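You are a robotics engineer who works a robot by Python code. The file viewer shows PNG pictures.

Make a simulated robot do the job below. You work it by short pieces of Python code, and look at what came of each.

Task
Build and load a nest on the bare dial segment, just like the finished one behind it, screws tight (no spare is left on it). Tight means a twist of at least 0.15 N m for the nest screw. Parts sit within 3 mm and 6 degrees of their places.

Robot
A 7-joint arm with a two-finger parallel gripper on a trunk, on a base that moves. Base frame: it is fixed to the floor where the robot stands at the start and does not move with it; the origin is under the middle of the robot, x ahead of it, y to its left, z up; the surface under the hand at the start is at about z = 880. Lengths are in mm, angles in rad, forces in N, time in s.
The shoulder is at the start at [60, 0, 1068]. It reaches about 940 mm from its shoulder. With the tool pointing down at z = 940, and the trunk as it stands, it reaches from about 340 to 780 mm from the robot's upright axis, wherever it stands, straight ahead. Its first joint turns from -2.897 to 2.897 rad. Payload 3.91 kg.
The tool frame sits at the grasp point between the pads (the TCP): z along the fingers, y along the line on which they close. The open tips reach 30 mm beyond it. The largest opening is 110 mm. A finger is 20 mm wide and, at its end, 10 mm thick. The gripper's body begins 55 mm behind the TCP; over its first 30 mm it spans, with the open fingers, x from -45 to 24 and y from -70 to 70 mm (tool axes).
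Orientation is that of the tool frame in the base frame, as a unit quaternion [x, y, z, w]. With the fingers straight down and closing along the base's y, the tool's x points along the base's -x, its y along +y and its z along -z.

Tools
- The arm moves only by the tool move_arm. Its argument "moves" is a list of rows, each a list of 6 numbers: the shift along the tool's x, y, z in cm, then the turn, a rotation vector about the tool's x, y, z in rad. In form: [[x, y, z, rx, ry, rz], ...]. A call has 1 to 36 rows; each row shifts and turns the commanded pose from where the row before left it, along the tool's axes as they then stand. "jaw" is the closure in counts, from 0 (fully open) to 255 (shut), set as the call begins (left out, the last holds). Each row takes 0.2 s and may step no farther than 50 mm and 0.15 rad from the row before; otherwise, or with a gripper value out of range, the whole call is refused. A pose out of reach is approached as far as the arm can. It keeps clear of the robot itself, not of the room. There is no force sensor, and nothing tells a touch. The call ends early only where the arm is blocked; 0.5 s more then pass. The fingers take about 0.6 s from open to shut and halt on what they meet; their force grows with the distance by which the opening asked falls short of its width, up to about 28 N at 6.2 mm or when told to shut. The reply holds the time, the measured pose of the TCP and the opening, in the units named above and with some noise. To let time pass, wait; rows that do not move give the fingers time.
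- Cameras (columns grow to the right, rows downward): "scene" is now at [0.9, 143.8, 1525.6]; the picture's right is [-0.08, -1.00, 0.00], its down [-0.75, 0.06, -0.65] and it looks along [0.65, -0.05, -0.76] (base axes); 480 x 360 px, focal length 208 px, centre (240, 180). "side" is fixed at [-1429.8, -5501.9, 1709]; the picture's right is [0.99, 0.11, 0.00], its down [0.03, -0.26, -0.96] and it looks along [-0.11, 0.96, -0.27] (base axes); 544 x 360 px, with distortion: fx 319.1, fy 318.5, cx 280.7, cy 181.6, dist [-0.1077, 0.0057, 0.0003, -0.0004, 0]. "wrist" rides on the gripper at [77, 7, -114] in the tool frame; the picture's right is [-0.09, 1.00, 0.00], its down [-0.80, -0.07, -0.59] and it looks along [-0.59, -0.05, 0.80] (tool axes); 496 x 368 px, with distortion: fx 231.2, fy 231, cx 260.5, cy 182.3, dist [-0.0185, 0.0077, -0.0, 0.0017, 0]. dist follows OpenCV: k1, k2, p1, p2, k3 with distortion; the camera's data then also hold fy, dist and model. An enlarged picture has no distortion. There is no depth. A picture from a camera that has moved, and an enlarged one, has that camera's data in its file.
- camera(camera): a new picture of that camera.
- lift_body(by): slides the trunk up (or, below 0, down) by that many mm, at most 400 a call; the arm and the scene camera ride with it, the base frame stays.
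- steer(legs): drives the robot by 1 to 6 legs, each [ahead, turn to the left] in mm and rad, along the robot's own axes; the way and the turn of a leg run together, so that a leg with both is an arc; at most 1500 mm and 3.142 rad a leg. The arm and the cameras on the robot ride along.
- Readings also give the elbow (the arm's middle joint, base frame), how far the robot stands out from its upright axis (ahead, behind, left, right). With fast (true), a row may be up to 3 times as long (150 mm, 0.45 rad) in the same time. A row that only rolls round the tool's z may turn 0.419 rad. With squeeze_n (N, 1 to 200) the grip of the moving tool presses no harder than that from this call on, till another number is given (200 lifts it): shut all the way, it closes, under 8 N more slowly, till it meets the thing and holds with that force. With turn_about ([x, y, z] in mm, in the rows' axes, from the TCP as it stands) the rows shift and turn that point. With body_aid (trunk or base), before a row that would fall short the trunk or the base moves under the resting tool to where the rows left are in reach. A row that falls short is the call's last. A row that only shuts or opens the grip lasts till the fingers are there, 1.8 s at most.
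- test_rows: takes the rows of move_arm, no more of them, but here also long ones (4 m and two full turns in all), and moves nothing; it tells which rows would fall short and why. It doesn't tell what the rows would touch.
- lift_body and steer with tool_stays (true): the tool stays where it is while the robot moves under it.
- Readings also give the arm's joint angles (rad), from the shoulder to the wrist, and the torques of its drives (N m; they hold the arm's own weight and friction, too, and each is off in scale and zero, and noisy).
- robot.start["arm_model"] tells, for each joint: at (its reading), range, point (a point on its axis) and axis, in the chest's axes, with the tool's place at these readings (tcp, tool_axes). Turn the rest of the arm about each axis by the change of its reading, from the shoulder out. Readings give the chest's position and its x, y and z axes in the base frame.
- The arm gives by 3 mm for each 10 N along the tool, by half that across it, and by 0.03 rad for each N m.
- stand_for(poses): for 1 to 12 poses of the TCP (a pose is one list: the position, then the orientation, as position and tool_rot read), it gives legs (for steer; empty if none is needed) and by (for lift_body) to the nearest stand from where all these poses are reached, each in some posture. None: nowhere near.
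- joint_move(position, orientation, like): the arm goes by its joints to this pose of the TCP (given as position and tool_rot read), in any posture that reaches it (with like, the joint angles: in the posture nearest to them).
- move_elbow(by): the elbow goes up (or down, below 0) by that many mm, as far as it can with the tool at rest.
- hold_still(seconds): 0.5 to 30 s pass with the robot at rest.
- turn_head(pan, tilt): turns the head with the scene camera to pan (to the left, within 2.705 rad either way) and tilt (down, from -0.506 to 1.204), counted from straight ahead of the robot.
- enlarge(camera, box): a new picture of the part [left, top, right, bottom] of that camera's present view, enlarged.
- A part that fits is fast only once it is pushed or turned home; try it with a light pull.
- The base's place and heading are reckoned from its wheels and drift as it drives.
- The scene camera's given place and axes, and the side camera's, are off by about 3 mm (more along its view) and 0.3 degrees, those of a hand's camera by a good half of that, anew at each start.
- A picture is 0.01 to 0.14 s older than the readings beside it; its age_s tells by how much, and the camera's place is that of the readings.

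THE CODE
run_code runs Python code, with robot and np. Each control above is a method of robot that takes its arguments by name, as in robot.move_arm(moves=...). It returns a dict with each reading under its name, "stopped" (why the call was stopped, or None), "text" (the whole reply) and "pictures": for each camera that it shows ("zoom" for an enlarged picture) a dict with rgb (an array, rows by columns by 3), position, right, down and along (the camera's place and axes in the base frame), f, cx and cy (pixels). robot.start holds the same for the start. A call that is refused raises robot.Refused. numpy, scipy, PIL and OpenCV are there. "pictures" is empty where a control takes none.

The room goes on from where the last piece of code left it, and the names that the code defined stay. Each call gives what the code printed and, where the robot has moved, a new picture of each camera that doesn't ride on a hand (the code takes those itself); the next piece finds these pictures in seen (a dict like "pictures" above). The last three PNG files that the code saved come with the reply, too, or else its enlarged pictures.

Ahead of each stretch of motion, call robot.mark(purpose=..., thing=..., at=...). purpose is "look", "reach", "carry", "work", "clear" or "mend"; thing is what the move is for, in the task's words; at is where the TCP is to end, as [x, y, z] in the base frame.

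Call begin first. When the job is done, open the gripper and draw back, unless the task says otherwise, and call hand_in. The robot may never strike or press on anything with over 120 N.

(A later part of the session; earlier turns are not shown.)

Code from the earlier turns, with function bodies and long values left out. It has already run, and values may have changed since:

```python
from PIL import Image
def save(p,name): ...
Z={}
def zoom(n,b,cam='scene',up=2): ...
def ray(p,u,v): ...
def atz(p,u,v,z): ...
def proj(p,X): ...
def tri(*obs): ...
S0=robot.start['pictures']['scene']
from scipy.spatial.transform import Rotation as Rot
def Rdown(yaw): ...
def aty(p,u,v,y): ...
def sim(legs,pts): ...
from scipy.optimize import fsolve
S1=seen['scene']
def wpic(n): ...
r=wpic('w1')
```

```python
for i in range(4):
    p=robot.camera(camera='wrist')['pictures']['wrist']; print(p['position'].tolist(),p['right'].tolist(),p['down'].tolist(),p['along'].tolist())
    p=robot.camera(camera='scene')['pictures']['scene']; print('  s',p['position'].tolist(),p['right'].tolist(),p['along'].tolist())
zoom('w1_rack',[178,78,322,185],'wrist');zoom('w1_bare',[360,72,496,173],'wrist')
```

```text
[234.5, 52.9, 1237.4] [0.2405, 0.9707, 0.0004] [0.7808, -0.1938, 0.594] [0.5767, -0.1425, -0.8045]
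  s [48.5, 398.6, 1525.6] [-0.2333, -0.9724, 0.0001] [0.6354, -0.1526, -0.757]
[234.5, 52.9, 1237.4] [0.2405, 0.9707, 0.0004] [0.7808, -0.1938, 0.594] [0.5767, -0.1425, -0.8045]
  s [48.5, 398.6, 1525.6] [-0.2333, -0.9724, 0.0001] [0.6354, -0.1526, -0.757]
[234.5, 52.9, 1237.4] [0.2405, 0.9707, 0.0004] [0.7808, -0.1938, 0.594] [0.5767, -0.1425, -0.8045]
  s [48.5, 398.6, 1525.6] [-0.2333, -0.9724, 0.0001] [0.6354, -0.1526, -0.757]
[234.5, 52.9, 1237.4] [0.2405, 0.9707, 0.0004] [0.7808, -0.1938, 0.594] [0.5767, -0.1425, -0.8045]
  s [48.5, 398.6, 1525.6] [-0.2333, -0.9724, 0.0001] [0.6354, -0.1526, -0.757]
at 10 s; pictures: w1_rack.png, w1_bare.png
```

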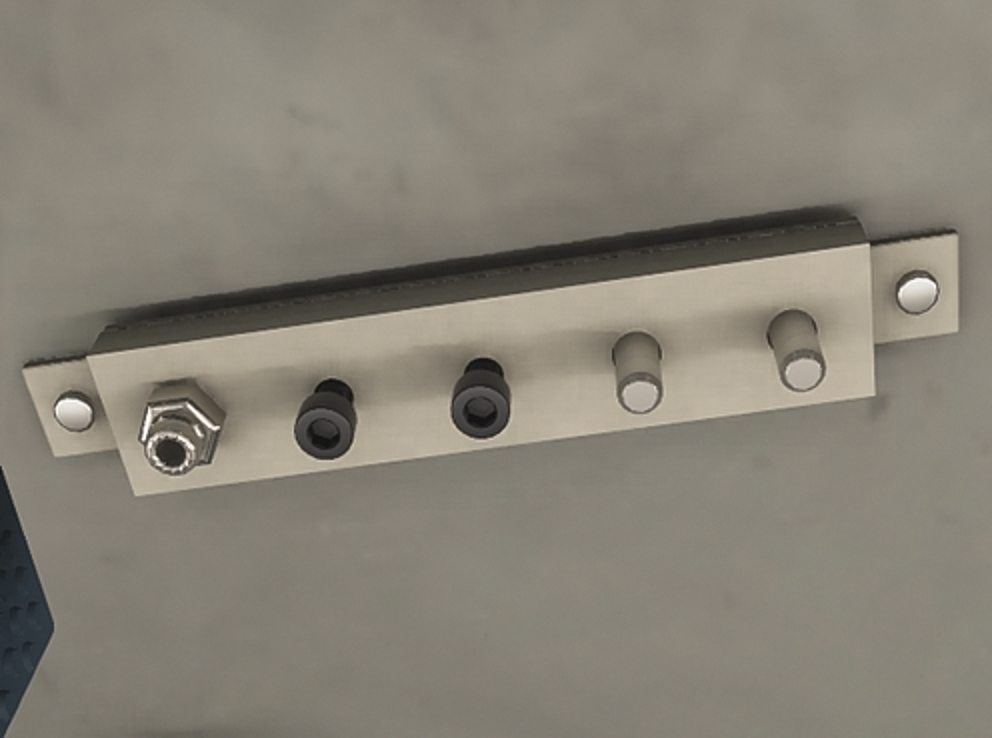

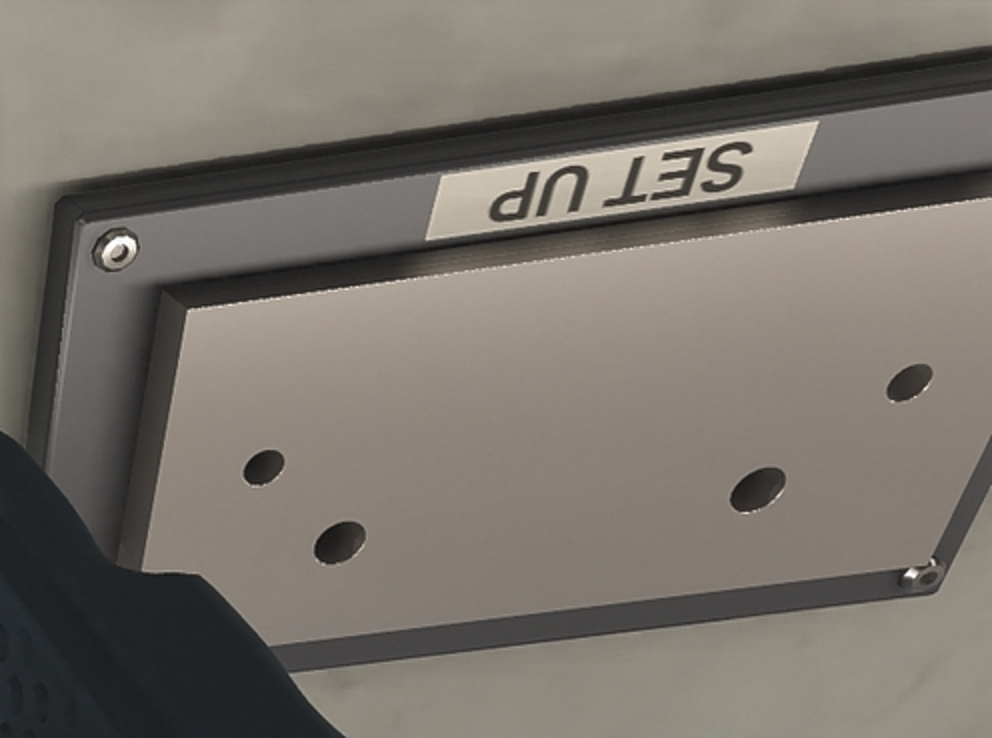

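```python
from scipy.optimize import least_squares
OBS=[]  # (picname, landmark, u, v, sigma_px) in the picture's own pixels
CAM={}  # picname -> ('scene'|'wrist', station)
def add(pic,cam,st,d,sc=2,sig=0.6):
    CAM[pic]=(cam,st)
    for k,(u,v) in d.items():
        OBS[:]=[o for o in OBS if not(o[0]==pic and o[1]==k)]
        OBS.append((pic,k,u/sc,v/sc,sig))
add('rack2','scene',0,dict(dL=(314.5,369),dR=(558,373),s1=(800,385),rivL=(104,489),rFL=(188,556),rBL=(187,344)))
add('rack3','scene',0,dict(s1=(99,555),s2=(286,557),fit=(474,563),rivR=(601,650),rFR=(565,699),rBR=(537,537),ins=(617,131)))
add('w_rack','wrist',0,dict(dL=(846,361),dR=(694,359),s1=(539,351),s2=(389,351),fit=(238,349),rivR=(87,303),rivL=(886,312),rFR=(157,245),rFL=(899,253),rBR=(133,390),rBL=(831,398)))
add('w_ins','wrist',0,dict(ins=(507,456)),sig=1.5)
add('bare2','scene',0,dict(hDL=(314,269),hDR=(625,273.5),hSL=(217,330.5),hSR=(688,337.5),gFL=(103,449),gFR=(757,460),gBR=(786,204),gBL=(176,196)))
add('s1_bare','scene',1,dict(hDL=(307.5,291.5),hDR=(603.5,257),hSL=(238,362.5),hSR=(686.5,309),gFL=(172,491),gFR=(794,413),gBR=(727,172),gBL=(147,239)))
add('s1_rack','scene',1,dict(dL=(233,332.5),dR=(369,316),s1=(500,302),s2=(631,286),fit=(760,275),rivL=(88,419),rivR=(826,326),rFL=(165,450),rBL=(121,330),rFR=(832,365),rBR=(766,251)))
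add('w1_rack','wrist',1,dict(dL=(803,374),dR=(640,397),s1=(481,411),s2=(324,432),fit=(170,453),rivL=(918,293),rivR=(73,412),rFL=(870,243),rBL=(875,395),rFR=(87,355),rBR=(135,496)))
add('w1_bare','wrist',1,dict(hDL=(758,490),hDR=(339.5,542),hSL=(909.5,382.5),hSR=(264,468),gFR=(187,309)))
SAMEZ=[['dL','dR'],['s1','s2'],['rivL','rivR'],['rFL','rFR','rBL','rBR'],['hDL','hDR','hSL','hSR','gFL','gFR','gBL','gBR']]
CAL=dict(scene=np.zeros(6),wrist=np.zeros(6),st0=np.zeros(3))
def campose(p,cam,st=1,cal=None):
    cal=cal or CAL
    R=np.array([p['right'],p['down'],p['along']],float).T
    U,_,Vt=np.linalg.svd(R);R=U@Vt
    c=cal[cam]; o=np.array(p['position'],float)+R@c[:3]; R=R@Rot.from_rotvec(c[3:]).as_matrix()
    if st==0:
        s=cal['st0'];Rz=Rot.from_euler('z',s[2]).as_matrix(); o=Rz@o+[s[0],s[1],0];R=Rz@R
    return o,R
def cproj(p,cam,X,st=1,cal=None):
    o,R=campose(p,cam,st,cal); d=(np.asarray(X,float)-o)@R
    return np.stack([p['cx']+p['f']*d[...,0]/d[...,2],p['cy']+p['f']*d[...,1]/d[...,2]],-1)
def cray(p,cam,u,v,st=1):
    o,R=campose(p,cam,st); d=R@np.array([(u-p['cx'])/p['f'],(v-p['cy'])/p['f'],1]); return o,d/np.linalg.norm(d)
def catz(n,u,v,z,sc=2):
    cam,st=CAM[n]; o,d=cray(Z[n],cam,u/sc,v/sc,st); return o+d*(z-o[2])/d[2]
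LM={}
def bundle(verbose=True):
    names=sorted({o[1] for o in OBS})
    for k in names:
        if k not in LM:
            o=[o for o in OBS if o[1]==k][-1]; LM[k]=catz(o[0],o[2],o[3],900,1)
    x0=np.r_[CAL['scene'],CAL['wrist'],CAL['st0'],np.concatenate([LM[k] for k in names])]
    pics=sorted({o[0] for o in OBS})
    def un(x): return dict(scene=x[:6],wrist=x[6:12],st0=x[12:15]),{k:x[15+3*i:18+3*i] for i,k in enumerate(names)}
    def res(x,det=False):
        cal,L=un(x);r=[];D=[]
        for pn in pics:
            os=[o for o in OBS if o[0]==pn]; cam,st=CAM[pn]
            q=cproj(Z[pn],cam,np.array([L[o[1]] for o in os]),st,cal)
            for o,qq in zip(os,q):
                e=qq-np.array(o[2:4]); r+=list(e/o[4]); D.append((pn,o[1],e))
        for g in SAMEZ:
            g=[k for k in g if k in L]
            if len(g)>1:
                m=np.mean([L[k][2] for k in g]); r+=[(L[k][2]-m)/0.1 for k in g]
        r+=list(x[:3]/[3,3,5])+list(x[3:6]/0.005)+list(x[6:9]/[1.7,1.7,2.5])+list(x[9:12]/0.003)+list(x[12:15]/[50,50,.2])
        r+=[(L[k][2]-900)/100 for k in names]
        return D if det else np.array(r)
    s=least_squares(res,x0,x_scale='jac',loss='soft_l1',f_scale=2)
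    cal,L=un(s.x);CAL.update(cal);LM.update(L)
    C=np.linalg.inv(s.jac.T@s.jac);sd=np.sqrt(np.diag(C))
    if verbose:
        print('cost',s.cost,len(s.fun));print('scene',cal['scene'][:3],cal['scene'][3:]*1000,'wrist',cal['wrist'][:3],cal['wrist'][3:]*1000,'sd',sd[6:9],sd[9:12]*1000,'st0',cal['st0'][:2],cal['st0'][2]*1000)
        for i,k in enumerate(names): print(k,L[k],sd[15+3*i:18+3*i])
        print('bad',[(a,b,e.round(1).tolist()) for a,b,e in res(s.x,True) if np.abs(e).max()>1.3])
bundle()
```

```text
cost 77.03496628652107 189
scene [ 0.08 -2.82 -6.8 ] [-3.89  3.44  1.94] wrist [ 0.07 -0.78  0.96] [ 0.76  0.52 -1.64] sd [1.64 1.64 2.44] [2.75 1.85 2.21] st0 [-0.42 -5.48] 3.948323594676121
dL [384.09  67.76 919.59] [2.69 1.75 4.16]
dR [380.76  32.63 919.56] [2.68 1.89 4.16]
fit [370.8  -72.63 915.82] [2.69 2.56 4.2 ]
gBL [495.31 365.91 906.33] [3.51 3.04 4.28]
gBR [478.72 193.67 906.32] [3.36 1.91 4.28]
gFL [411.68 373.62 906.32] [2.88 3.02 4.28]
gFR [394.36 201.75 906.32] [2.73 1.84 4.28]
hDL [465.81 324.28 906.33] [3.26 2.67 4.28]
hDR [457.45 238.24 906.32] [3.19 2.08 4.28]
hSL [446.98 348.32 906.32] [3.13 2.84 4.28]
hSR [434.66 220.34 906.32] [3.02 1.96 4.28]
ins [ 474.01 -128.77  912.38] [3.5  3.04 4.32]
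rBL [403.68  83.91 897.73] [2.83 1.72 4.35]
rBR [386.87 -92.36 897.69] [2.82 2.73 4.35]
rFL [367.72  87.4  897.66] [2.6  1.69 4.35]
rFR [351.01 -88.8  897.66] [2.59 2.69 4.35]
rivL [386.41  97.84 886.75] [2.72 1.68 4.45]
rivR [ 367.38 -102.53  886.73] [2.71 2.81 4.45]
s1 [377.25  -2.34 917.03] [2.68 2.07 4.17]
s2 [374.1  -37.43 917.02] [2.68 2.3  4.17]
bad [('rack3', 'rivR', [0.1, -1.4]), ('rack3', 'ins', [-0.1, -1.7]), ('s1_bare', 'hSL', [0.2, 1.3]), ('s1_bare', 'gFR', [0.8, 1.4]), ('s1_rack', 's1', [-0.6, 2.0]), ('s1_rack', 's2', [-0.2, 1.5]), ('s1_rack', 'rFL', [1.5, 0.6]), ('w1_bare', 'hDL', [0.1, 1.6]), ('w1_bare', 'hDR', [0.1, 1.5]), ('w1_bare', 'hSL', [0.3, 2.2]), ('w1_rack', 's2', [0.0, 1.3]), ('w_ins', 'ins', [-0.3, -5.3]), ('w_rack', 'fit', [-0.3, -1.4]), ('w_rack', 'rivR', [-0.0, -1.7])]
at 10 s; pictures: none, as the robot has not moved
```

```python
import inspect
_ls=least_squares
def least_squares(f,x0,**k):
    k.pop('x_scale',None)
    s=_ls(f,x0,method='lm',x_scale='jac'); 
    s=_ls(f,s.x,x_scale='jac',xtol=1e-12,ftol=1e-12,max_nfev=60,**k); return s
bundle()
for n in ['w_rack','w_ins','w1_rack','w1_bare','s1_rack','s1_bare','rack3']: print(n,Z[n]['rgb'].shape,{k:(v.tolist() if hasattr(v,'tolist') else v) for k,v in Z[n].items() if k!='rgb'})
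```

```text
cost 77.0349660518504 189
scene [ 0.08 -2.82 -6.8 ] [-3.89  3.44  1.94] wrist [ 0.07 -0.78  0.96] [ 0.76  0.52 -1.64] sd [1.64 1.64 2.44] [2.75 1.85 2.21] st0 [-0.42 -5.48] 3.9483084907338037
dL [384.09  67.76 919.59] [2.69 1.75 4.16]
dR [380.76  32.64 919.56] [2.68 1.89 4.16]
fit [370.8  -72.63 915.82] [2.69 2.56 4.2 ]
gBL [495.31 365.92 906.33] [3.51 3.04 4.28]
gBR [478.72 193.67 906.32] [3.36 1.91 4.28]
gFL [411.68 373.62 906.32] [2.88 3.02 4.28]
gFR [394.36 201.75 906.32] [2.73 1.84 4.28]
hDL [465.82 324.28 906.33] [3.26 2.67 4.28]
hDR [457.45 238.25 906.32] [3.19 2.08 4.28]
hSL [446.98 348.32 906.32] [3.13 2.84 4.28]
hSR [434.66 220.34 906.32] [3.02 1.96 4.28]
ins [ 474.01 -128.77  912.37] [3.5  3.04 4.32]
rBL [403.68  83.91 897.72] [2.83 1.72 4.35]
rBR [386.87 -92.36 897.69] [2.82 2.73 4.35]
rFL [367.72  87.4  897.65] [2.6  1.69 4.35]
rFR [351.01 -88.8  897.66] [2.59 2.69 4.35]
rivL [386.41  97.84 886.75] [2.72 1.68 4.45]
rivR [ 367.38 -102.53  886.73] [2.71 2.81 4.45]
s1 [377.25  -2.34 917.03] [2.68 2.07 4.17]
s2 [374.1  -37.43 917.02] [2.68 2.3  4.17]
bad [('rack3', 'rivR', [0.1, -1.4]), ('rack3', 'ins', [-0.1, -1.7]), ('s1_bare', 'hSL', [0.2, 1.3]), ('s1_bare', 'gFR', [0.8, 1.4]), ('s1_rack', 's1', [-0.6, 2.0]), ('s1_rack', 's2', [-0.2, 1.5]), ('s1_rack', 'rFL', [1.5, 0.6]), ('w1_bare', 'hDL', [0.1, 1.6]), ('w1_bare', 'hDR', [0.1, 1.5]), ('w1_bare', 'hSL', [0.3, 2.2]), ('w1_rack', 's2', [0.0, 1.3]), ('w_ins', 'ins', [-0.3, -5.3]), ('w_rack', 'fit', [-0.3, -1.4]), ('w_rack', 'rivR', [-0.0, -1.7])]
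w_rack (369, 496, 3) {'position': [239.3, -168.7, 1237.9], 'right': [0.088, 0.9961, 0.0001], 'down': [0.8003, -0.0707, 0.5955], 'along': [0.5932, -0.0523, -0.8034], 'f': 704.7, 'cx': -118.1, 'cy': 369.8, 'age_s': 0.029}
w_ins (369, 496, 3) {'position': [239.3, -168.7, 1237.9], 'right': [0.088, 0.9961, 0.0001], 'down': [0.8003, -0.0707, 0.5955], 'along': [0.5932, -0.0523, -0.8034], 'f': 2270.9, 'cx': -110.8, 'cy': 268.2, 'age_s': 0.029}
w1_rack (369, 496, 3) {'position': [234.5, 52.9, 1237.4], 'right': [0.2405, 0.9707, 0.0004], 'down': [0.7808, -0.1938, 0.594], 'along': [0.5767, -0.1425, -0.8045], 'f': 791.1, 'cx': 284.9, 'cy': 359.3, 'age_s': 0.023}
w1_bare (369, 496, 3) {'position': [234.5, 52.9, 1237.4], 'right': [0.2405, 0.9707, 0.0004], 'down': [0.7808, -0.1938, 0.594], 'along': [0.5767, -0.1425, -0.8045], 'f': 835.6, 'cx': -360.1, 'cy': 402.1, 'age_s': 0.023}
s1_rack (360, 480, 3) {'position': [48.5, 398.6, 1525.6], 'right': [-0.2333, -0.9724, 0.0001], 'down': [-0.7361, 0.1766, -0.6534], 'along': [0.6354, -0.1526, -0.757], 'f': 1466.5, 'cx': -367.1, 'cy': -14.1, 'age_s': 0.031}
s1_bare (360, 480, 3) {'position': [48.5, 398.6, 1525.6], 'right': [-0.2333, -0.9724, 0.0001], 'down': [-0.7361, 0.1766, -0.6534], 'along': [0.6354, -0.1526, -0.757], 'f': 1312.1, 'cx': 202.1, 'cy': 0.0, 'age_s': 0.031}
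rack3 (360, 480, 3) {'position': [0.9, 143.8, 1525.6], 'right': [-0.0808, -0.9967, 0.0], 'down': [-0.7547, 0.0611, -0.6532], 'along': [0.6511, -0.0528, -0.7572], 'f': 1917.7, 'cx': -240.0, 'cy': 0.0, 'age_s': 0.038}
at 10 s; pictures: none, as the robot has not moved
```

```python
def pp(p): print(p['position'].tolist(),p['right'].tolist(),p['down'].tolist(),p['along'].tolist())
def blob(p,u,v,rad,sc=2,dark=True,frac=0.5):
    g=np.asarray(p['rgb']).astype(float).mean(2);u/=sc;v/=sc;rad/=sc
    yy,xx=np.mgrid[:g.shape[0],:g.shape[1]]+0.5
    d=np.hypot(xx-u,yy-v);bg=np.median(g[(d>rad)&(d<rad*1.25)]);fg=np.median(g[d<rad*0.35])
    w=np.clip(((g-bg)/(fg-bg)-0.2)/0.5,0,1)*(d<rad)
    return (w*xx).sum()/w.sum()*sc,(w*yy).sum()/w.sum()*sc,2*np.sqrt(w.sum()/np.pi)*sc
print([blob(Z['w1_bare'],*q,40) for q in [(758,490),(339.5,542),(909.5,382.5),(264,468)]])
r=robot.hold_still(seconds=0.5);print(r['text'])
p=robot.enlarge(camera='wrist',box=[360,72,496,173])['pictures']['zoom'];pp(Z['w1_bare']);pp(p)
print([blob(p,*q,40) for q in [(758,490),(339.5,542),(909.5,382.5),(264,468)]])
p2=robot.enlarge(camera='scene',box=[208,180,284,237])['pictures']['zoom'];pp(Z['s1_bare']);pp(p2)
for box in ([380,120,440,165],[340,100,440,175],[385,128,425,158]):
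    q=robot.enlarge(camera='wrist',box=box)['pictures']['zoom']
    X=atz(p,339.5/2,271,906);uv=proj(q,X);b=blob(q,uv[0]*2,uv[1]*2,40*q['f']/p['f']);print(box,q['f'],atz(q,b[0]/2,b[1]/2,906))
```

```text
[(np.float64(757.5947238413247), np.float64(489.54266912705157), np.float64(46.57214712669129)), (np.float64(339.51741187660417), np.float64(542.635480295407), np.float64(44.86233462589076)), (np.float64(909.3025516827834), np.float64(382.6848500020376), np.float64(38.42494648184193)), (np.float64(263.84913137893597), np.float64(467.4654180238872), np.float64(36.60840841276121))]
time: 10.6
position: [308.1, 33.7, 1123.3]
tool_rot: [0.077, 0.997, 0.0, 0.0]
width: 110.2
joint angles: [0.449, -0.159, -0.14, 2.183, -0.024, 1.115, -0.576]
joint torques: [0.63, -6.73, 0.96, -8.31, 0.06, 0.07, 0.03]
elbow: [65.7, 254.1, 1448.6]
trunk travel left (down, up): [-513.0, 97.0]
robot x, y, heading: [30.6, 254.3, -0.157]
stands out: [370.0, 258.0, 258.0, 258.0]
chest position: [25.9, 256.0, 1066.7]
chest axes: [[0.9881, -0.1535, 0.0], [0.1535, 0.9881, 0.0], [0.0, 0.0, 1.0]]
head pan, tilt: [-0.08, 0.859]
[234.5, 52.9, 1237.4] [0.2405, 0.9707, 0.0004] [0.7808, -0.1938, 0.594] [0.5767, -0.1425, -0.8045]
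[234.8, 52.8, 1237.3] [0.2401, 0.9708, 0.0003] [0.7811, -0.1934, 0.5938] [0.5765, -0.1423, -0.8046]
[(np.float64(758.8755302362754), np.float64(489.4055820816), np.float64(46.48807852549285)), (np.float64(340.3234523625254), np.float64(542.4219641812374), np.float64(44.98709959631161)), (np.float64(910.7498578845051), np.float64(382.4667135673974), np.float64(38.308265746166974)), (np.float64(264.5434723594), np.float64(467.1522182368468), np.float64(36.551315699789164))]
[48.5, 398.6, 1525.6] [-0.2333, -0.9724, 0.0001] [-0.7361, 0.1766, -0.6534] [0.6354, -0.1526, -0.757]
[48.8, 398.4, 1525.6] [-0.2329, -0.9725, 0.0] [-0.7364, 0.1763, -0.6532] [0.6352, -0.1521, -0.7572]
[380, 120, 440, 165] 1878.1 [458.56 238.77 906.  ]
[340, 100, 440, 175] 1127.8 [458.54 238.73 906.  ]
[385, 128, 425, 158] 2822.5 [458.54 238.67 906.  ]
at 11 s; pictures: scene, side, 040_zoom.png, 041_zoom.png, 042_zoom.png
```

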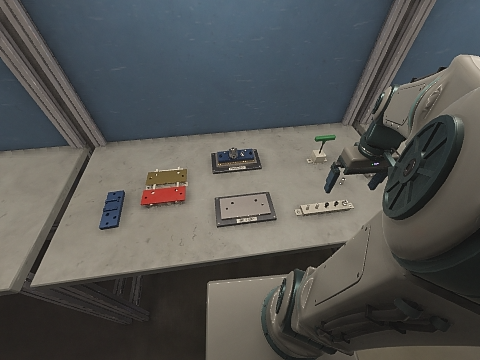

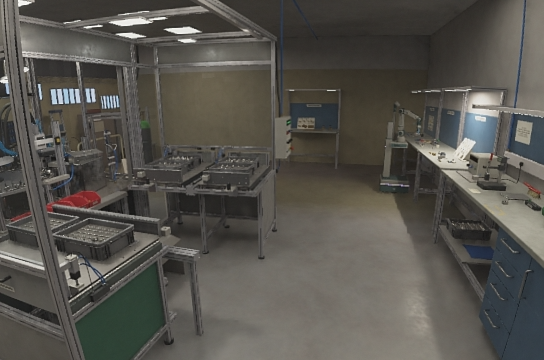

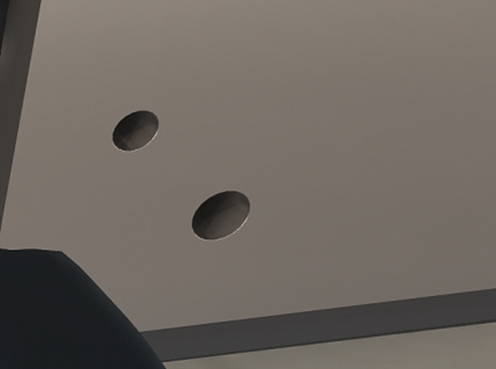

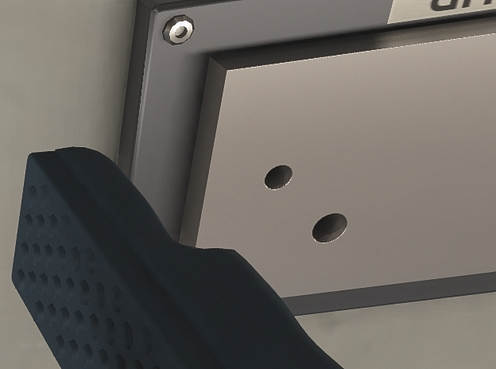

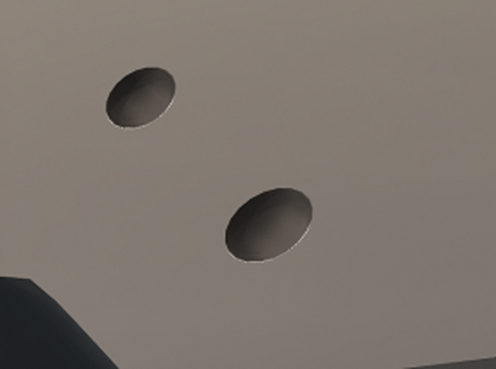

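```python
zoom('s1_fin',[208,137,264,179]);zoom('s1_shim',[134,163,194,208]);zoom('s1_plate',[84,186,144,231])
```

```text
at 11 s; pictures: s1_fin.png, s1_shim.png, s1_plate.png
```

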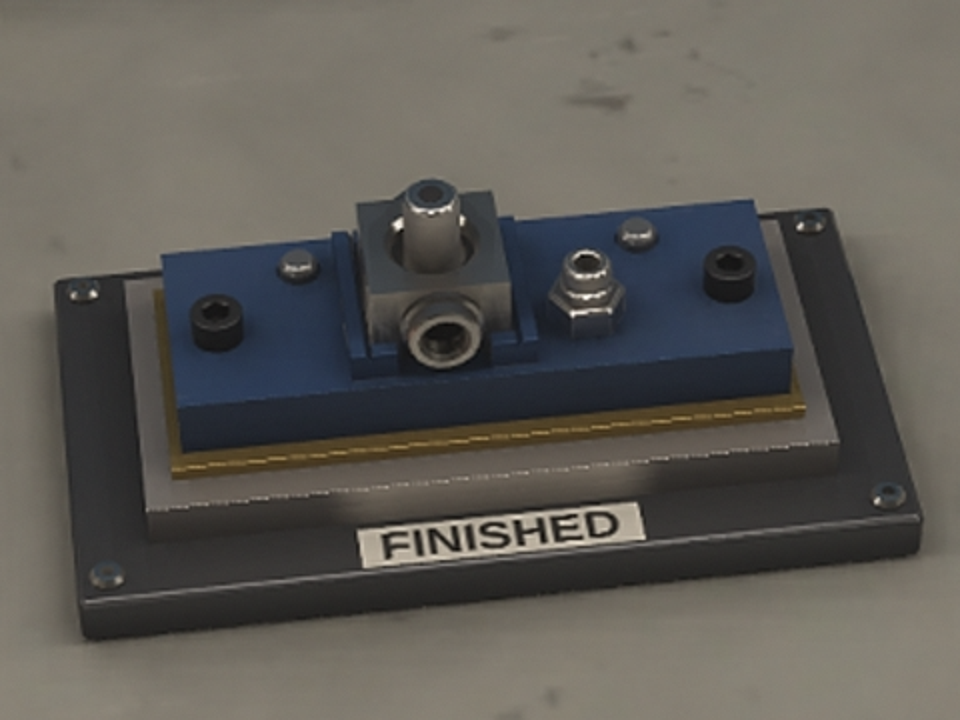

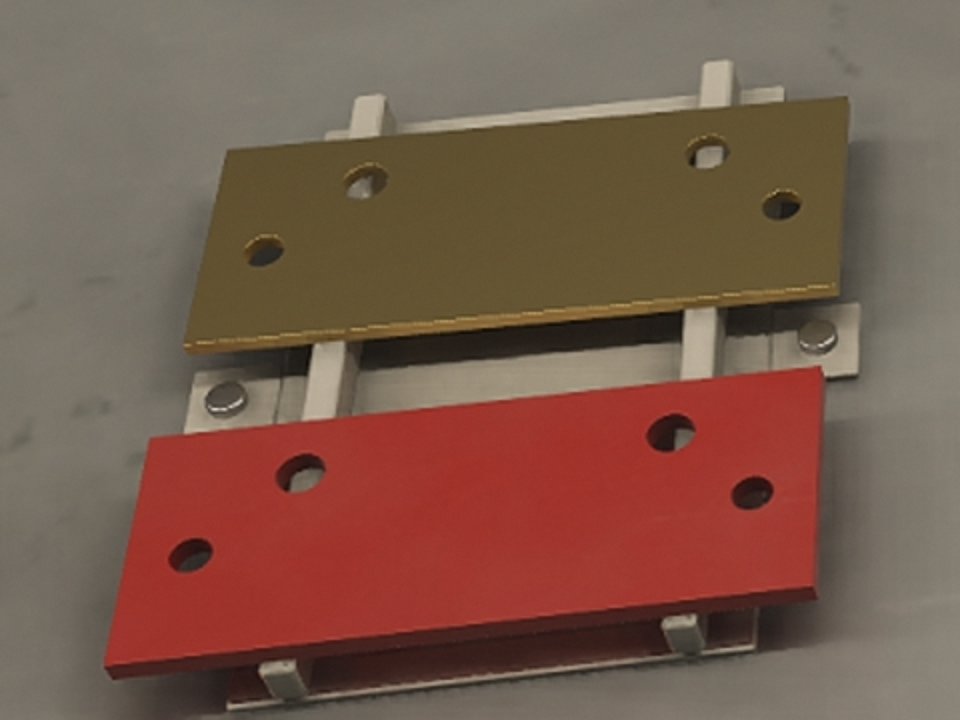

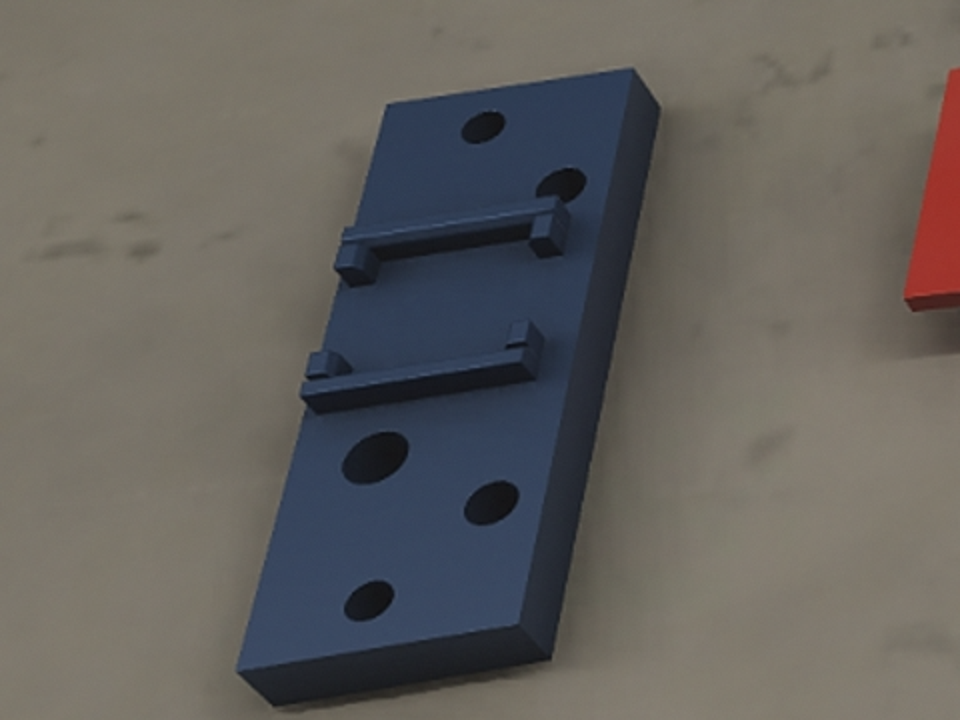

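```python
add('fin2','scene',0,dict(fdL=(279,245),fdR=(727,251),fsL=(140,298),fsR=(818,305),ffit=(608,287),fins=(400,175),fpFL=(61,418),fpFR=(874,428),fpBR=(899,231),fpBL=(117,222),fbFL=(308,296),fbFR=(495,298),fbBR=(517,180),fbBL=(336,179),fgFL=(13,545),fpFLb=(77,477),fpFRb=(880,487),fhFL=(57,497),fhFR=(895,508)),sig=1.5)
add('s1_fin','scene',1,dict(fdL=(297,259),fdR=(637,227),fsL=(215,312),fsR=(729,262),ffit=(587,262),fins=(431,193),fpFL=(177,405),fpFR=(793,347),fpBR=(752,199),fpBL=(161,254),fbFL=(370,293),fbFR=(511,281),fbBR=(493,190),fbBL=(357,201),fgFL=(146,512),fpFLb=(183,451),fpFRb=(790,392),fhFL=(171,470),fhFR=(805,405)),sig=1.0)
add('shims','scene',0,dict(mDL=(222,114),mDR=(355.5,117),mSL=(173.5,136),mSR=(375.5,141.5),mFL=(131,171),mFR=(392,176),mBR=(418,101),mBL=(175,95.5)),sc=1,sig=1)
add('s1_shim','scene',1,dict(mDL=(366,180),mDR=(708,151),mSL=(264,250),mSR=(782,204),mFL=(184,344),mFR=(836,286),mBR=(849,96),mBL=(227,150)),sig=1)
add('left','scene',0,dict(pSL=(204,150.5),pSR=(107,304.5),pDR=(158,277.5),pF=(128,257),pFL=(176,139),pBL=(259,136),pFR=(58,322),pBR=(151,319),pBRb=(166,333),pBLb=(271,152)),sc=1,sig=1)
add('s1_plate','scene',1,dict(pSL=(483,127),pSR=(369,601),pDR=(491.5,502.5),pF=(375.5,458),pFL=(387,104),pBL=(633,67),pFR=(237,671),pBR=(519,624),pBRb=(552,659),pBLb=(661,106)),sig=1)
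SAMEZ+=[['fdL','fdR'],['fsL','fsR'],['fpFL','fpFR','fpBL','fpBR'],['fbFL','fbFR','fbBL','fbBR'],['fpFLb','fpFRb','fhFL','fhFR'],['mDL','mDR','mSL','mSR','mFL','mFR','mBL','mBR'],['pSL','pSR','pDR','pF','pFL','pBL','pFR','pBR'],['pBRb','pBLb']]
SAMEZ[4].append('fgFL')
bundle()
d=lambda a,b: round(float(np.linalg.norm(LM[a]-LM[b])),1)
print('seg',d('hDL','hDR'),d('hSL','hSR'),'shim',d('mDL','mDR'),d('mSL','mSR'),d('mFL','mFR'),d('mFL','mBL'),'plate',d('pSL','pSR'),d('pFL','pFR'),d('pFL','pBL'),'fin',d('fdL','fdR'),d('fsL','fsR'),d('fpFL','fpFR'),d('fpFL','fpBL'),d('fbFL','fbFR'),d('fbFL','fbBL'))
```

```text
cost 97.31169856650091 409
scene [-0.19 -2.16 -7.69] [-2.62  2.89  2.13] wrist [-0.   -0.68  1.28] [ 0.28  0.63 -1.38] sd [1.63 1.6  2.46] [2.68 1.84 2.19] st0 [-0.44 -5.74] 3.043893987482534
dL [384.88  67.67 918.72] [2.65 1.74 4.06]
dR [381.52  32.46 918.7 ] [2.64 1.88 4.06]
fbBL [715.08 285.34 947.34] [5.36 2.74 4.07]
fbBR [711.59 251.28 947.33] [5.32 2.53 4.07]
fbFL [681.57 288.72 947.33] [5.04 2.7  4.07]
fbFR [677.96 254.31 947.33] [5.01 2.49 4.07]
fdL [720.   300.37 927.52] [5.49 2.84 4.35]
fdR [711.39 213.76 927.52] [5.42 2.35 4.35]
ffit [684.17 233.86 943.46] [5.31 2.4  4.34]
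fgFL [662.85 350.21 905.51] [4.9  3.12 4.19]
fhFL [672.62 342.21 908.37] [4.97 3.07 4.38]
fhFR [657.41 183.65 908.37] [4.85 2.15 4.38]
fins [696.23 270.04 962.81] [5.41 2.61 4.18]
fit [371.49 -73.05 914.92] [2.65 2.54 4.11]
fpBL [733.97 333.28 923.84] [5.53 3.09 4.27]
fpBR [719.01 180.86 923.83] [5.41 2.25 4.27]
fpFL [678.31 338.59 923.83] [5.02 3.05 4.27]
fpFLb [678.14 338.57 908.38] [5.02 3.05 4.38]
fpFR [662.9  186.14 923.83] [4.89 2.17 4.27]
fpFRb [663.01 186.17 908.37] [4.9  2.17 4.38]
fsL [701.28 324.48 931.65] [5.31 2.98 4.29]
fsR [688.99 195.81 931.65] [5.21 2.25 4.29]
gBL [496.58 366.57 905.52] [3.44 3.04 4.19]
gBR [479.84 193.87 905.51] [3.3  1.91 4.19]
gFL [412.64 374.3  905.51] [2.83 3.02 4.19]
gFR [395.21 201.98 905.51] [2.69 1.84 4.18]
hDL [466.95 324.82 905.51] [3.21 2.67 4.19]
hDR [458.51 238.56 905.51] [3.14 2.08 4.19]
hSL [448.07 348.92 905.51] [3.08 2.84 4.19]
hSR [435.62 220.61 905.51] [2.97 1.96 4.18]
ins [ 474.9  -129.42  911.53] [3.46 3.02 4.22]
mBL [706.51 631.66 896.62] [5.27 5.59 4.48]
mBR [688.19 473.06 896.62] [5.07 4.15 4.48]
mDL [686.85 596.37 896.62] [5.08 5.25 4.48]
mDR [676.69 510.16 896.62] [4.97 4.46 4.48]
mFL [640.61 638.86 896.62] [4.7  5.6  4.48]
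mFR [622.38 479.89 896.61] [4.49 4.19 4.48]
mSL [668.48 621.12 896.62] [4.93 5.46 4.48]
mSR [653.33 492.63 896.62] [4.76 4.28 4.48]
pBL [632.73 720.71 895.42] [4.66 6.34 4.45]
pBLb [631.22 719.74 881.09] [4.78 6.38 4.73]
pBR [479.83 726.62 895.42] [3.5  6.29 4.45]
pBRb [479.   725.86 881.09] [3.59 6.33 4.73]
pDR [512.51 736.54 895.42] [3.73 6.41 4.45]
pF [530.64 762.99 895.42] [3.88 6.67 4.45]
pFL [634.63 776.8  895.42] [4.71 6.87 4.45]
pFR [482.16 782.71 895.42] [3.57 6.84 4.45]
pSL [621.94 753.28 895.42] [4.59 6.64 4.45]
pSR [493.22 758.59 895.42] [3.62 6.61 4.45]
rBL [404.57  83.86 896.79] [2.79 1.71 4.25]
rBR [387.63 -92.82 896.75] [2.78 2.71 4.25]
rFL [368.51  87.38 896.72] [2.56 1.68 4.25]
rFR [351.66 -89.22 896.73] [2.56 2.67 4.25]
rivL [387.26  97.84 885.8 ] [2.68 1.68 4.35]
rivR [ 368.09 -103.    885.77] [2.67 2.79 4.35]
s1 [377.98  -2.59 916.14] [2.64 2.06 4.08]
s2 [374.8  -37.76 916.13] [2.64 2.29 4.08]
bad [('rack3', 'rivR', [0.1, -1.5]), ('rack3', 'ins', [-0.1, -1.7]), ('s1_rack', 's1', [-0.6, 2.0]), ('s1_rack', 's2', [-0.1, 1.5]), ('s1_rack', 'rFL', [1.4, 0.5]), ('s1_shim', 'mFR', [2.1, -0.5]), ('shims', 'mFL', [-0.4, -1.5]), ('shims', 'mFR', [-5.6, -0.1]), ('w1_bare', 'hDL', [0.1, 1.9]), ('w1_bare', 'hDR', [0.1, 1.6]), ('w1_bare', 'hSL', [0.3, 2.5]), ('w_ins', 'ins', [-0.3, -5.2]), ('w_rack', 'fit', [-0.3, -1.3]), ('w_rack', 'rivR', [-0.0, -1.5]), ('w_rack', 'rivL', [-0.6, -1.4])]
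seg 86.7 128.9 shim 86.8 129.4 160.0 66.3 plate 128.8 152.6 56.1 fin 87.0 129.3 153.2 55.9 34.6 33.7
at 11 s; pictures: none, as the robot has not moved
```

```python
from scipy.spatial.transform import Slerp
LOG=[]; ST={}
def upd(r,show=True):
    ST['r']=r; ST['p']=np.array(r['position'],float); ST['R']=Rot.from_quat(r['tool_rot']); LOG.append({k:v for k,v in r.items() if k not in('pictures','text')})
    if show:
        e=(ST['R']*Rdown(0).inv()).as_rotvec()
        print('t',r['time'],'p',ST['p'],'yaw %.4f'%yawof(ST['R']),'tz',ST['R'].apply([0,0,1])[:2]*1000,'w',r['width'],'cmd-p',CMD['p']-ST['p'],'q',r['joint angles'],'tau',r['joint torques'],'stopped',r['stopped'])
        if r['stopped']: print(r['text'])
    return r
def yawof(R):
    y=R.apply([0,1,0]); return float(np.arctan2(-y[0],y[1]))
def jaw_of(w): return int(round(np.clip(255*(1-w/110.),0,255)))
CMD=dict(p=np.array([308.1,33.7,1123.3]),R=Rdown(-0.1545),yaw=-0.1545)
def plan(wps,v=200,w=0.62,blend=25,acc=500,vend=None):
    """wps: list of (pos, yaw); smooth eased path sampled at 0.2 s"""
    P=[np.r_[CMD['p'],CMD['yaw']]]+[np.r_[p,y] for p,y in wps]
    P=np.array(P,float);k=v/w;Q=P.copy();Q[:,3]*=k
    pts=[Q[0]]
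    nrm=lambda d: max(np.linalg.norm(d[:3]),abs(d[3]))
    for i in range(1,len(Q)-1):
        a,b,c=Q[i-1],Q[i],Q[i+1];la,lc=nrm(b-a),nrm(c-b)
        bl=blend[i-1] if hasattr(blend,'__len__') else blend
        A=b+(a-b)*min(bl/la,0.5 if i>1 else 0.95);C=b+(c-b)*min(bl/lc,0.5 if i<len(Q)-2 else 0.95)
        for t in np.linspace(0,1,15): pts.append((1-t)**2*A+2*t*(1-t)*b+t*t*C)
    pts.append(Q[-1]);pts=np.array(pts)
    s=np.r_[0,np.cumsum([nrm(d)+1e-9 for d in np.diff(pts,axis=0)])];L=s[-1]
    vm=min(v,np.sqrt(L*acc));ta=vm/acc;T=L/vm+ta;n=max(1,int(np.ceil(T/0.2)))
    t=np.arange(1,n+1)/n*T
    ss=np.where(t<ta,0.5*acc*t*t,np.where(t>T-ta,L-0.5*acc*(T-t)**2,0.5*acc*ta*ta+vm*(t-ta)))
    O=np.stack([np.interp(ss,s,pts[:,j]) for j in range(4)],1);O[:,3]/=k
    return O
TILT=dict(R=Rot.identity())
def rows_of(O):
    p=CMD['p'].copy();R=CMD['R'];rows=[]
    for o in O:
        Rn=TILT['R']*Rdown(o[3]);rows.append([float(x) for x in np.r_[R.inv().apply(o[:3]-p)/10,(R.inv()*Rn).as_rotvec()]]);p=o[:3].copy();R=Rn
    return rows,p,R
def run(O,width=None,pre=0,post=0,show=True,**kw):
    rows,p,R=rows_of(O);rows=[[0.]*6]*pre+rows+[[0.]*6]*post
    if width is not None: kw['jaw']=jaw_of(width)
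    assert len(rows)<=36,len(rows)
    r=robot.move_arm(moves=rows,**kw);CMD.update(p=p,R=R,yaw=float(O[-1][3]));return upd(r,show)
def go(wps,width=None,pre=0,post=0,show=True,kw={},**k): return run(plan(wps,**k),width,pre,post,show,**kw)
def test(wps,**k): print(robot.test_rows(moves=rows_of(plan(wps,**k))[0])['text'])
def grip(width,n=1,show=True,**kw): return upd(robot.move_arm(moves=[[0.]*6]*n,jaw=jaw_of(width),**kw),show)
def zat(n,X,half=20,cam='wrist',up=2):
    """enlarge about the base-frame point X"""
    p=robot.camera(camera=cam)['pictures'][cam];u,v=cproj(p,cam,X);H,Wd=p['rgb'].shape[:2];hv=half*H/Wd
    u=np.clip(u,half,Wd-half);v=np.clip(v,hv,H-hv)
    q=zoom(n,[float(u-half),float(v-hv),float(u+half),float(v+hv)],cam,up);CAM[n]=(cam,1);POSE[n]=(ST['p'].copy(),ST['R']);return q
POSE={}
YR=float(np.arctan2(-(LM['dL']-LM['fit'])[0],(LM['dL']-LM['fit'])[1]));print(YR)
tgt=np.r_[LM['dL'][:2],975]
robot.mark(purpose='reach',thing='first dowel pin',at=[385,68,933])
wps=[(tgt+[-5,-2,40],YR),(tgt,YR)]
test(wps)
go(wps,width=24,blend=60,post=1)
wpic('w2');zat('w2_rack',(LM['dL']+LM['dR'])/2+[0,-12,-10],75)
pp(Z['w2'])
```

```text
-0.09486244419192295
every row is in reach
t 12.4 p [386.2  69.  974.9] yaw -0.0980 tz [-0.1 -2. ] w 23.7 cmd-p [-1.32 -1.33  0.1 ] q [0.342, 0.183, -0.04, 2.304, 0.009, 0.653, -0.445] tau [0.69, -12.92, 0.41, -5.71, 0.19, -0.07, 0.0] stopped None
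[312.1, 83.7, 1088.1] [0.1861, 0.9825, -0.0026] [0.7895, -0.148, 0.5956] [0.5848, -0.1129, -0.8033]
at 12 s; pictures: scene, side, w2.png, w2_rack.png
```

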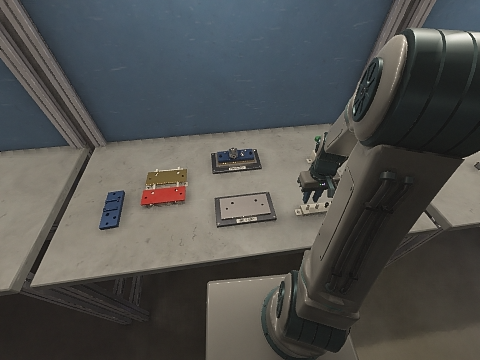

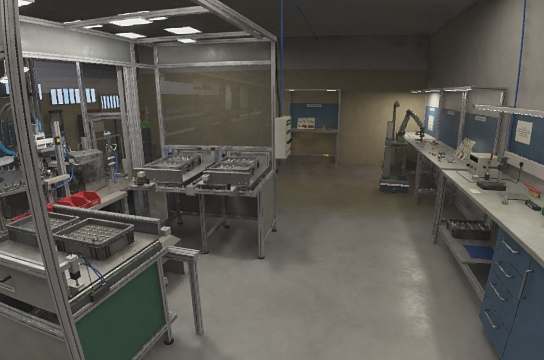

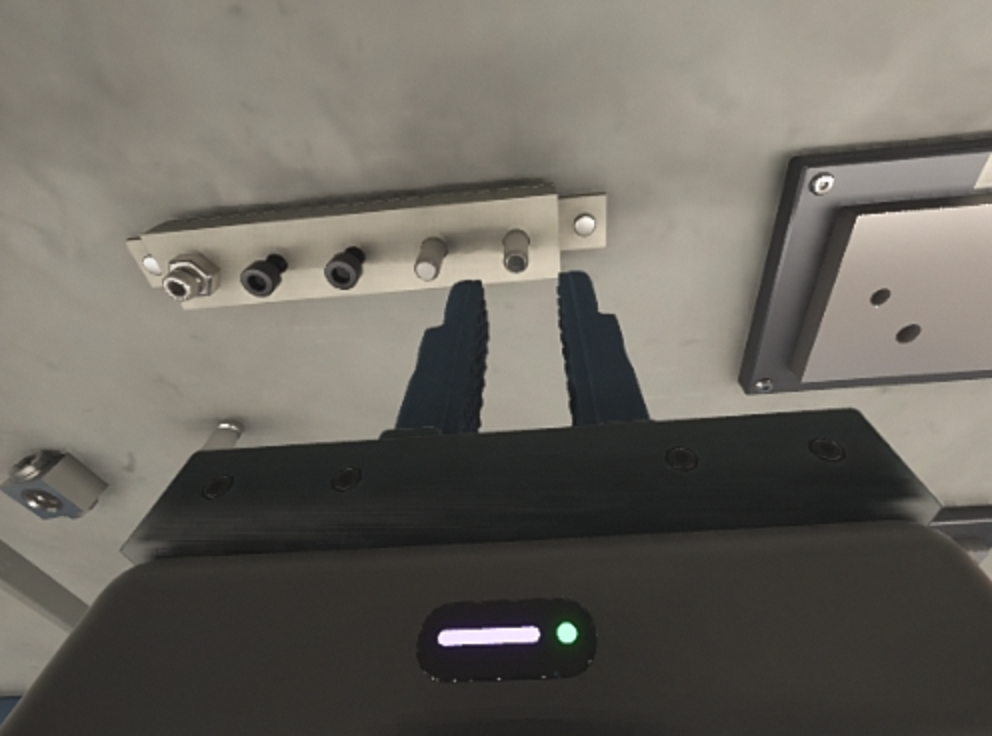

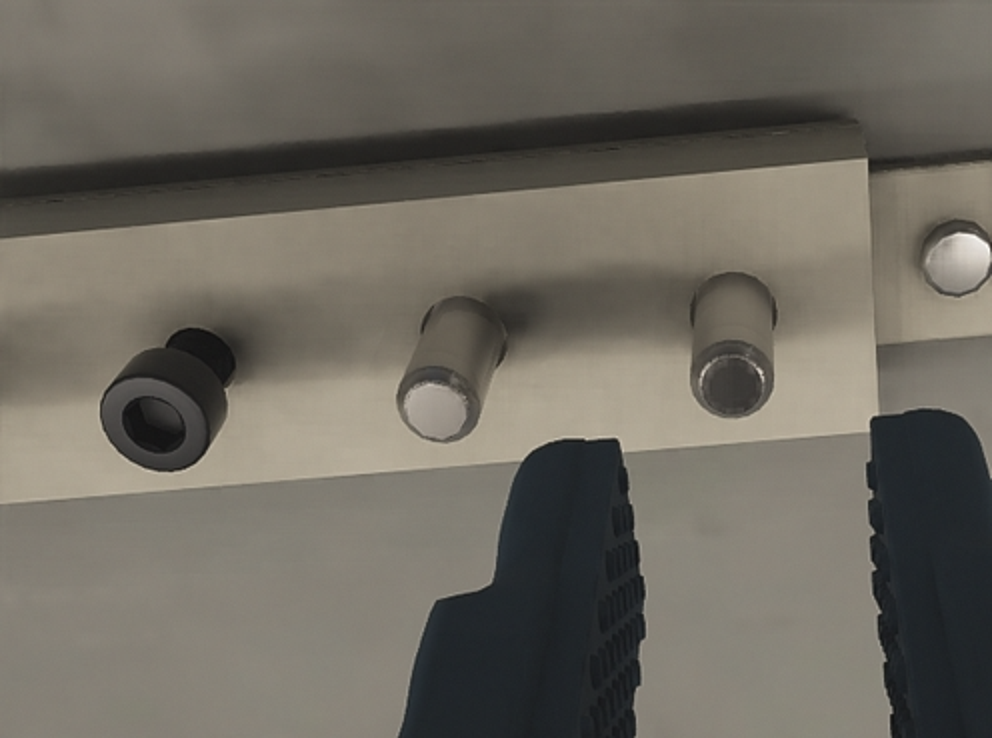

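```python
zoom('w2_seg',[366,80,496,176.5],'wrist');zoom('w2_r2',[60,85,190,181.5],'wrist');zoom('w2_tips',[210,110,320,191.6],'wrist')
```

```text
at 12 s; pictures: w2_seg.png, w2_r2.png, w2_tips.png
```

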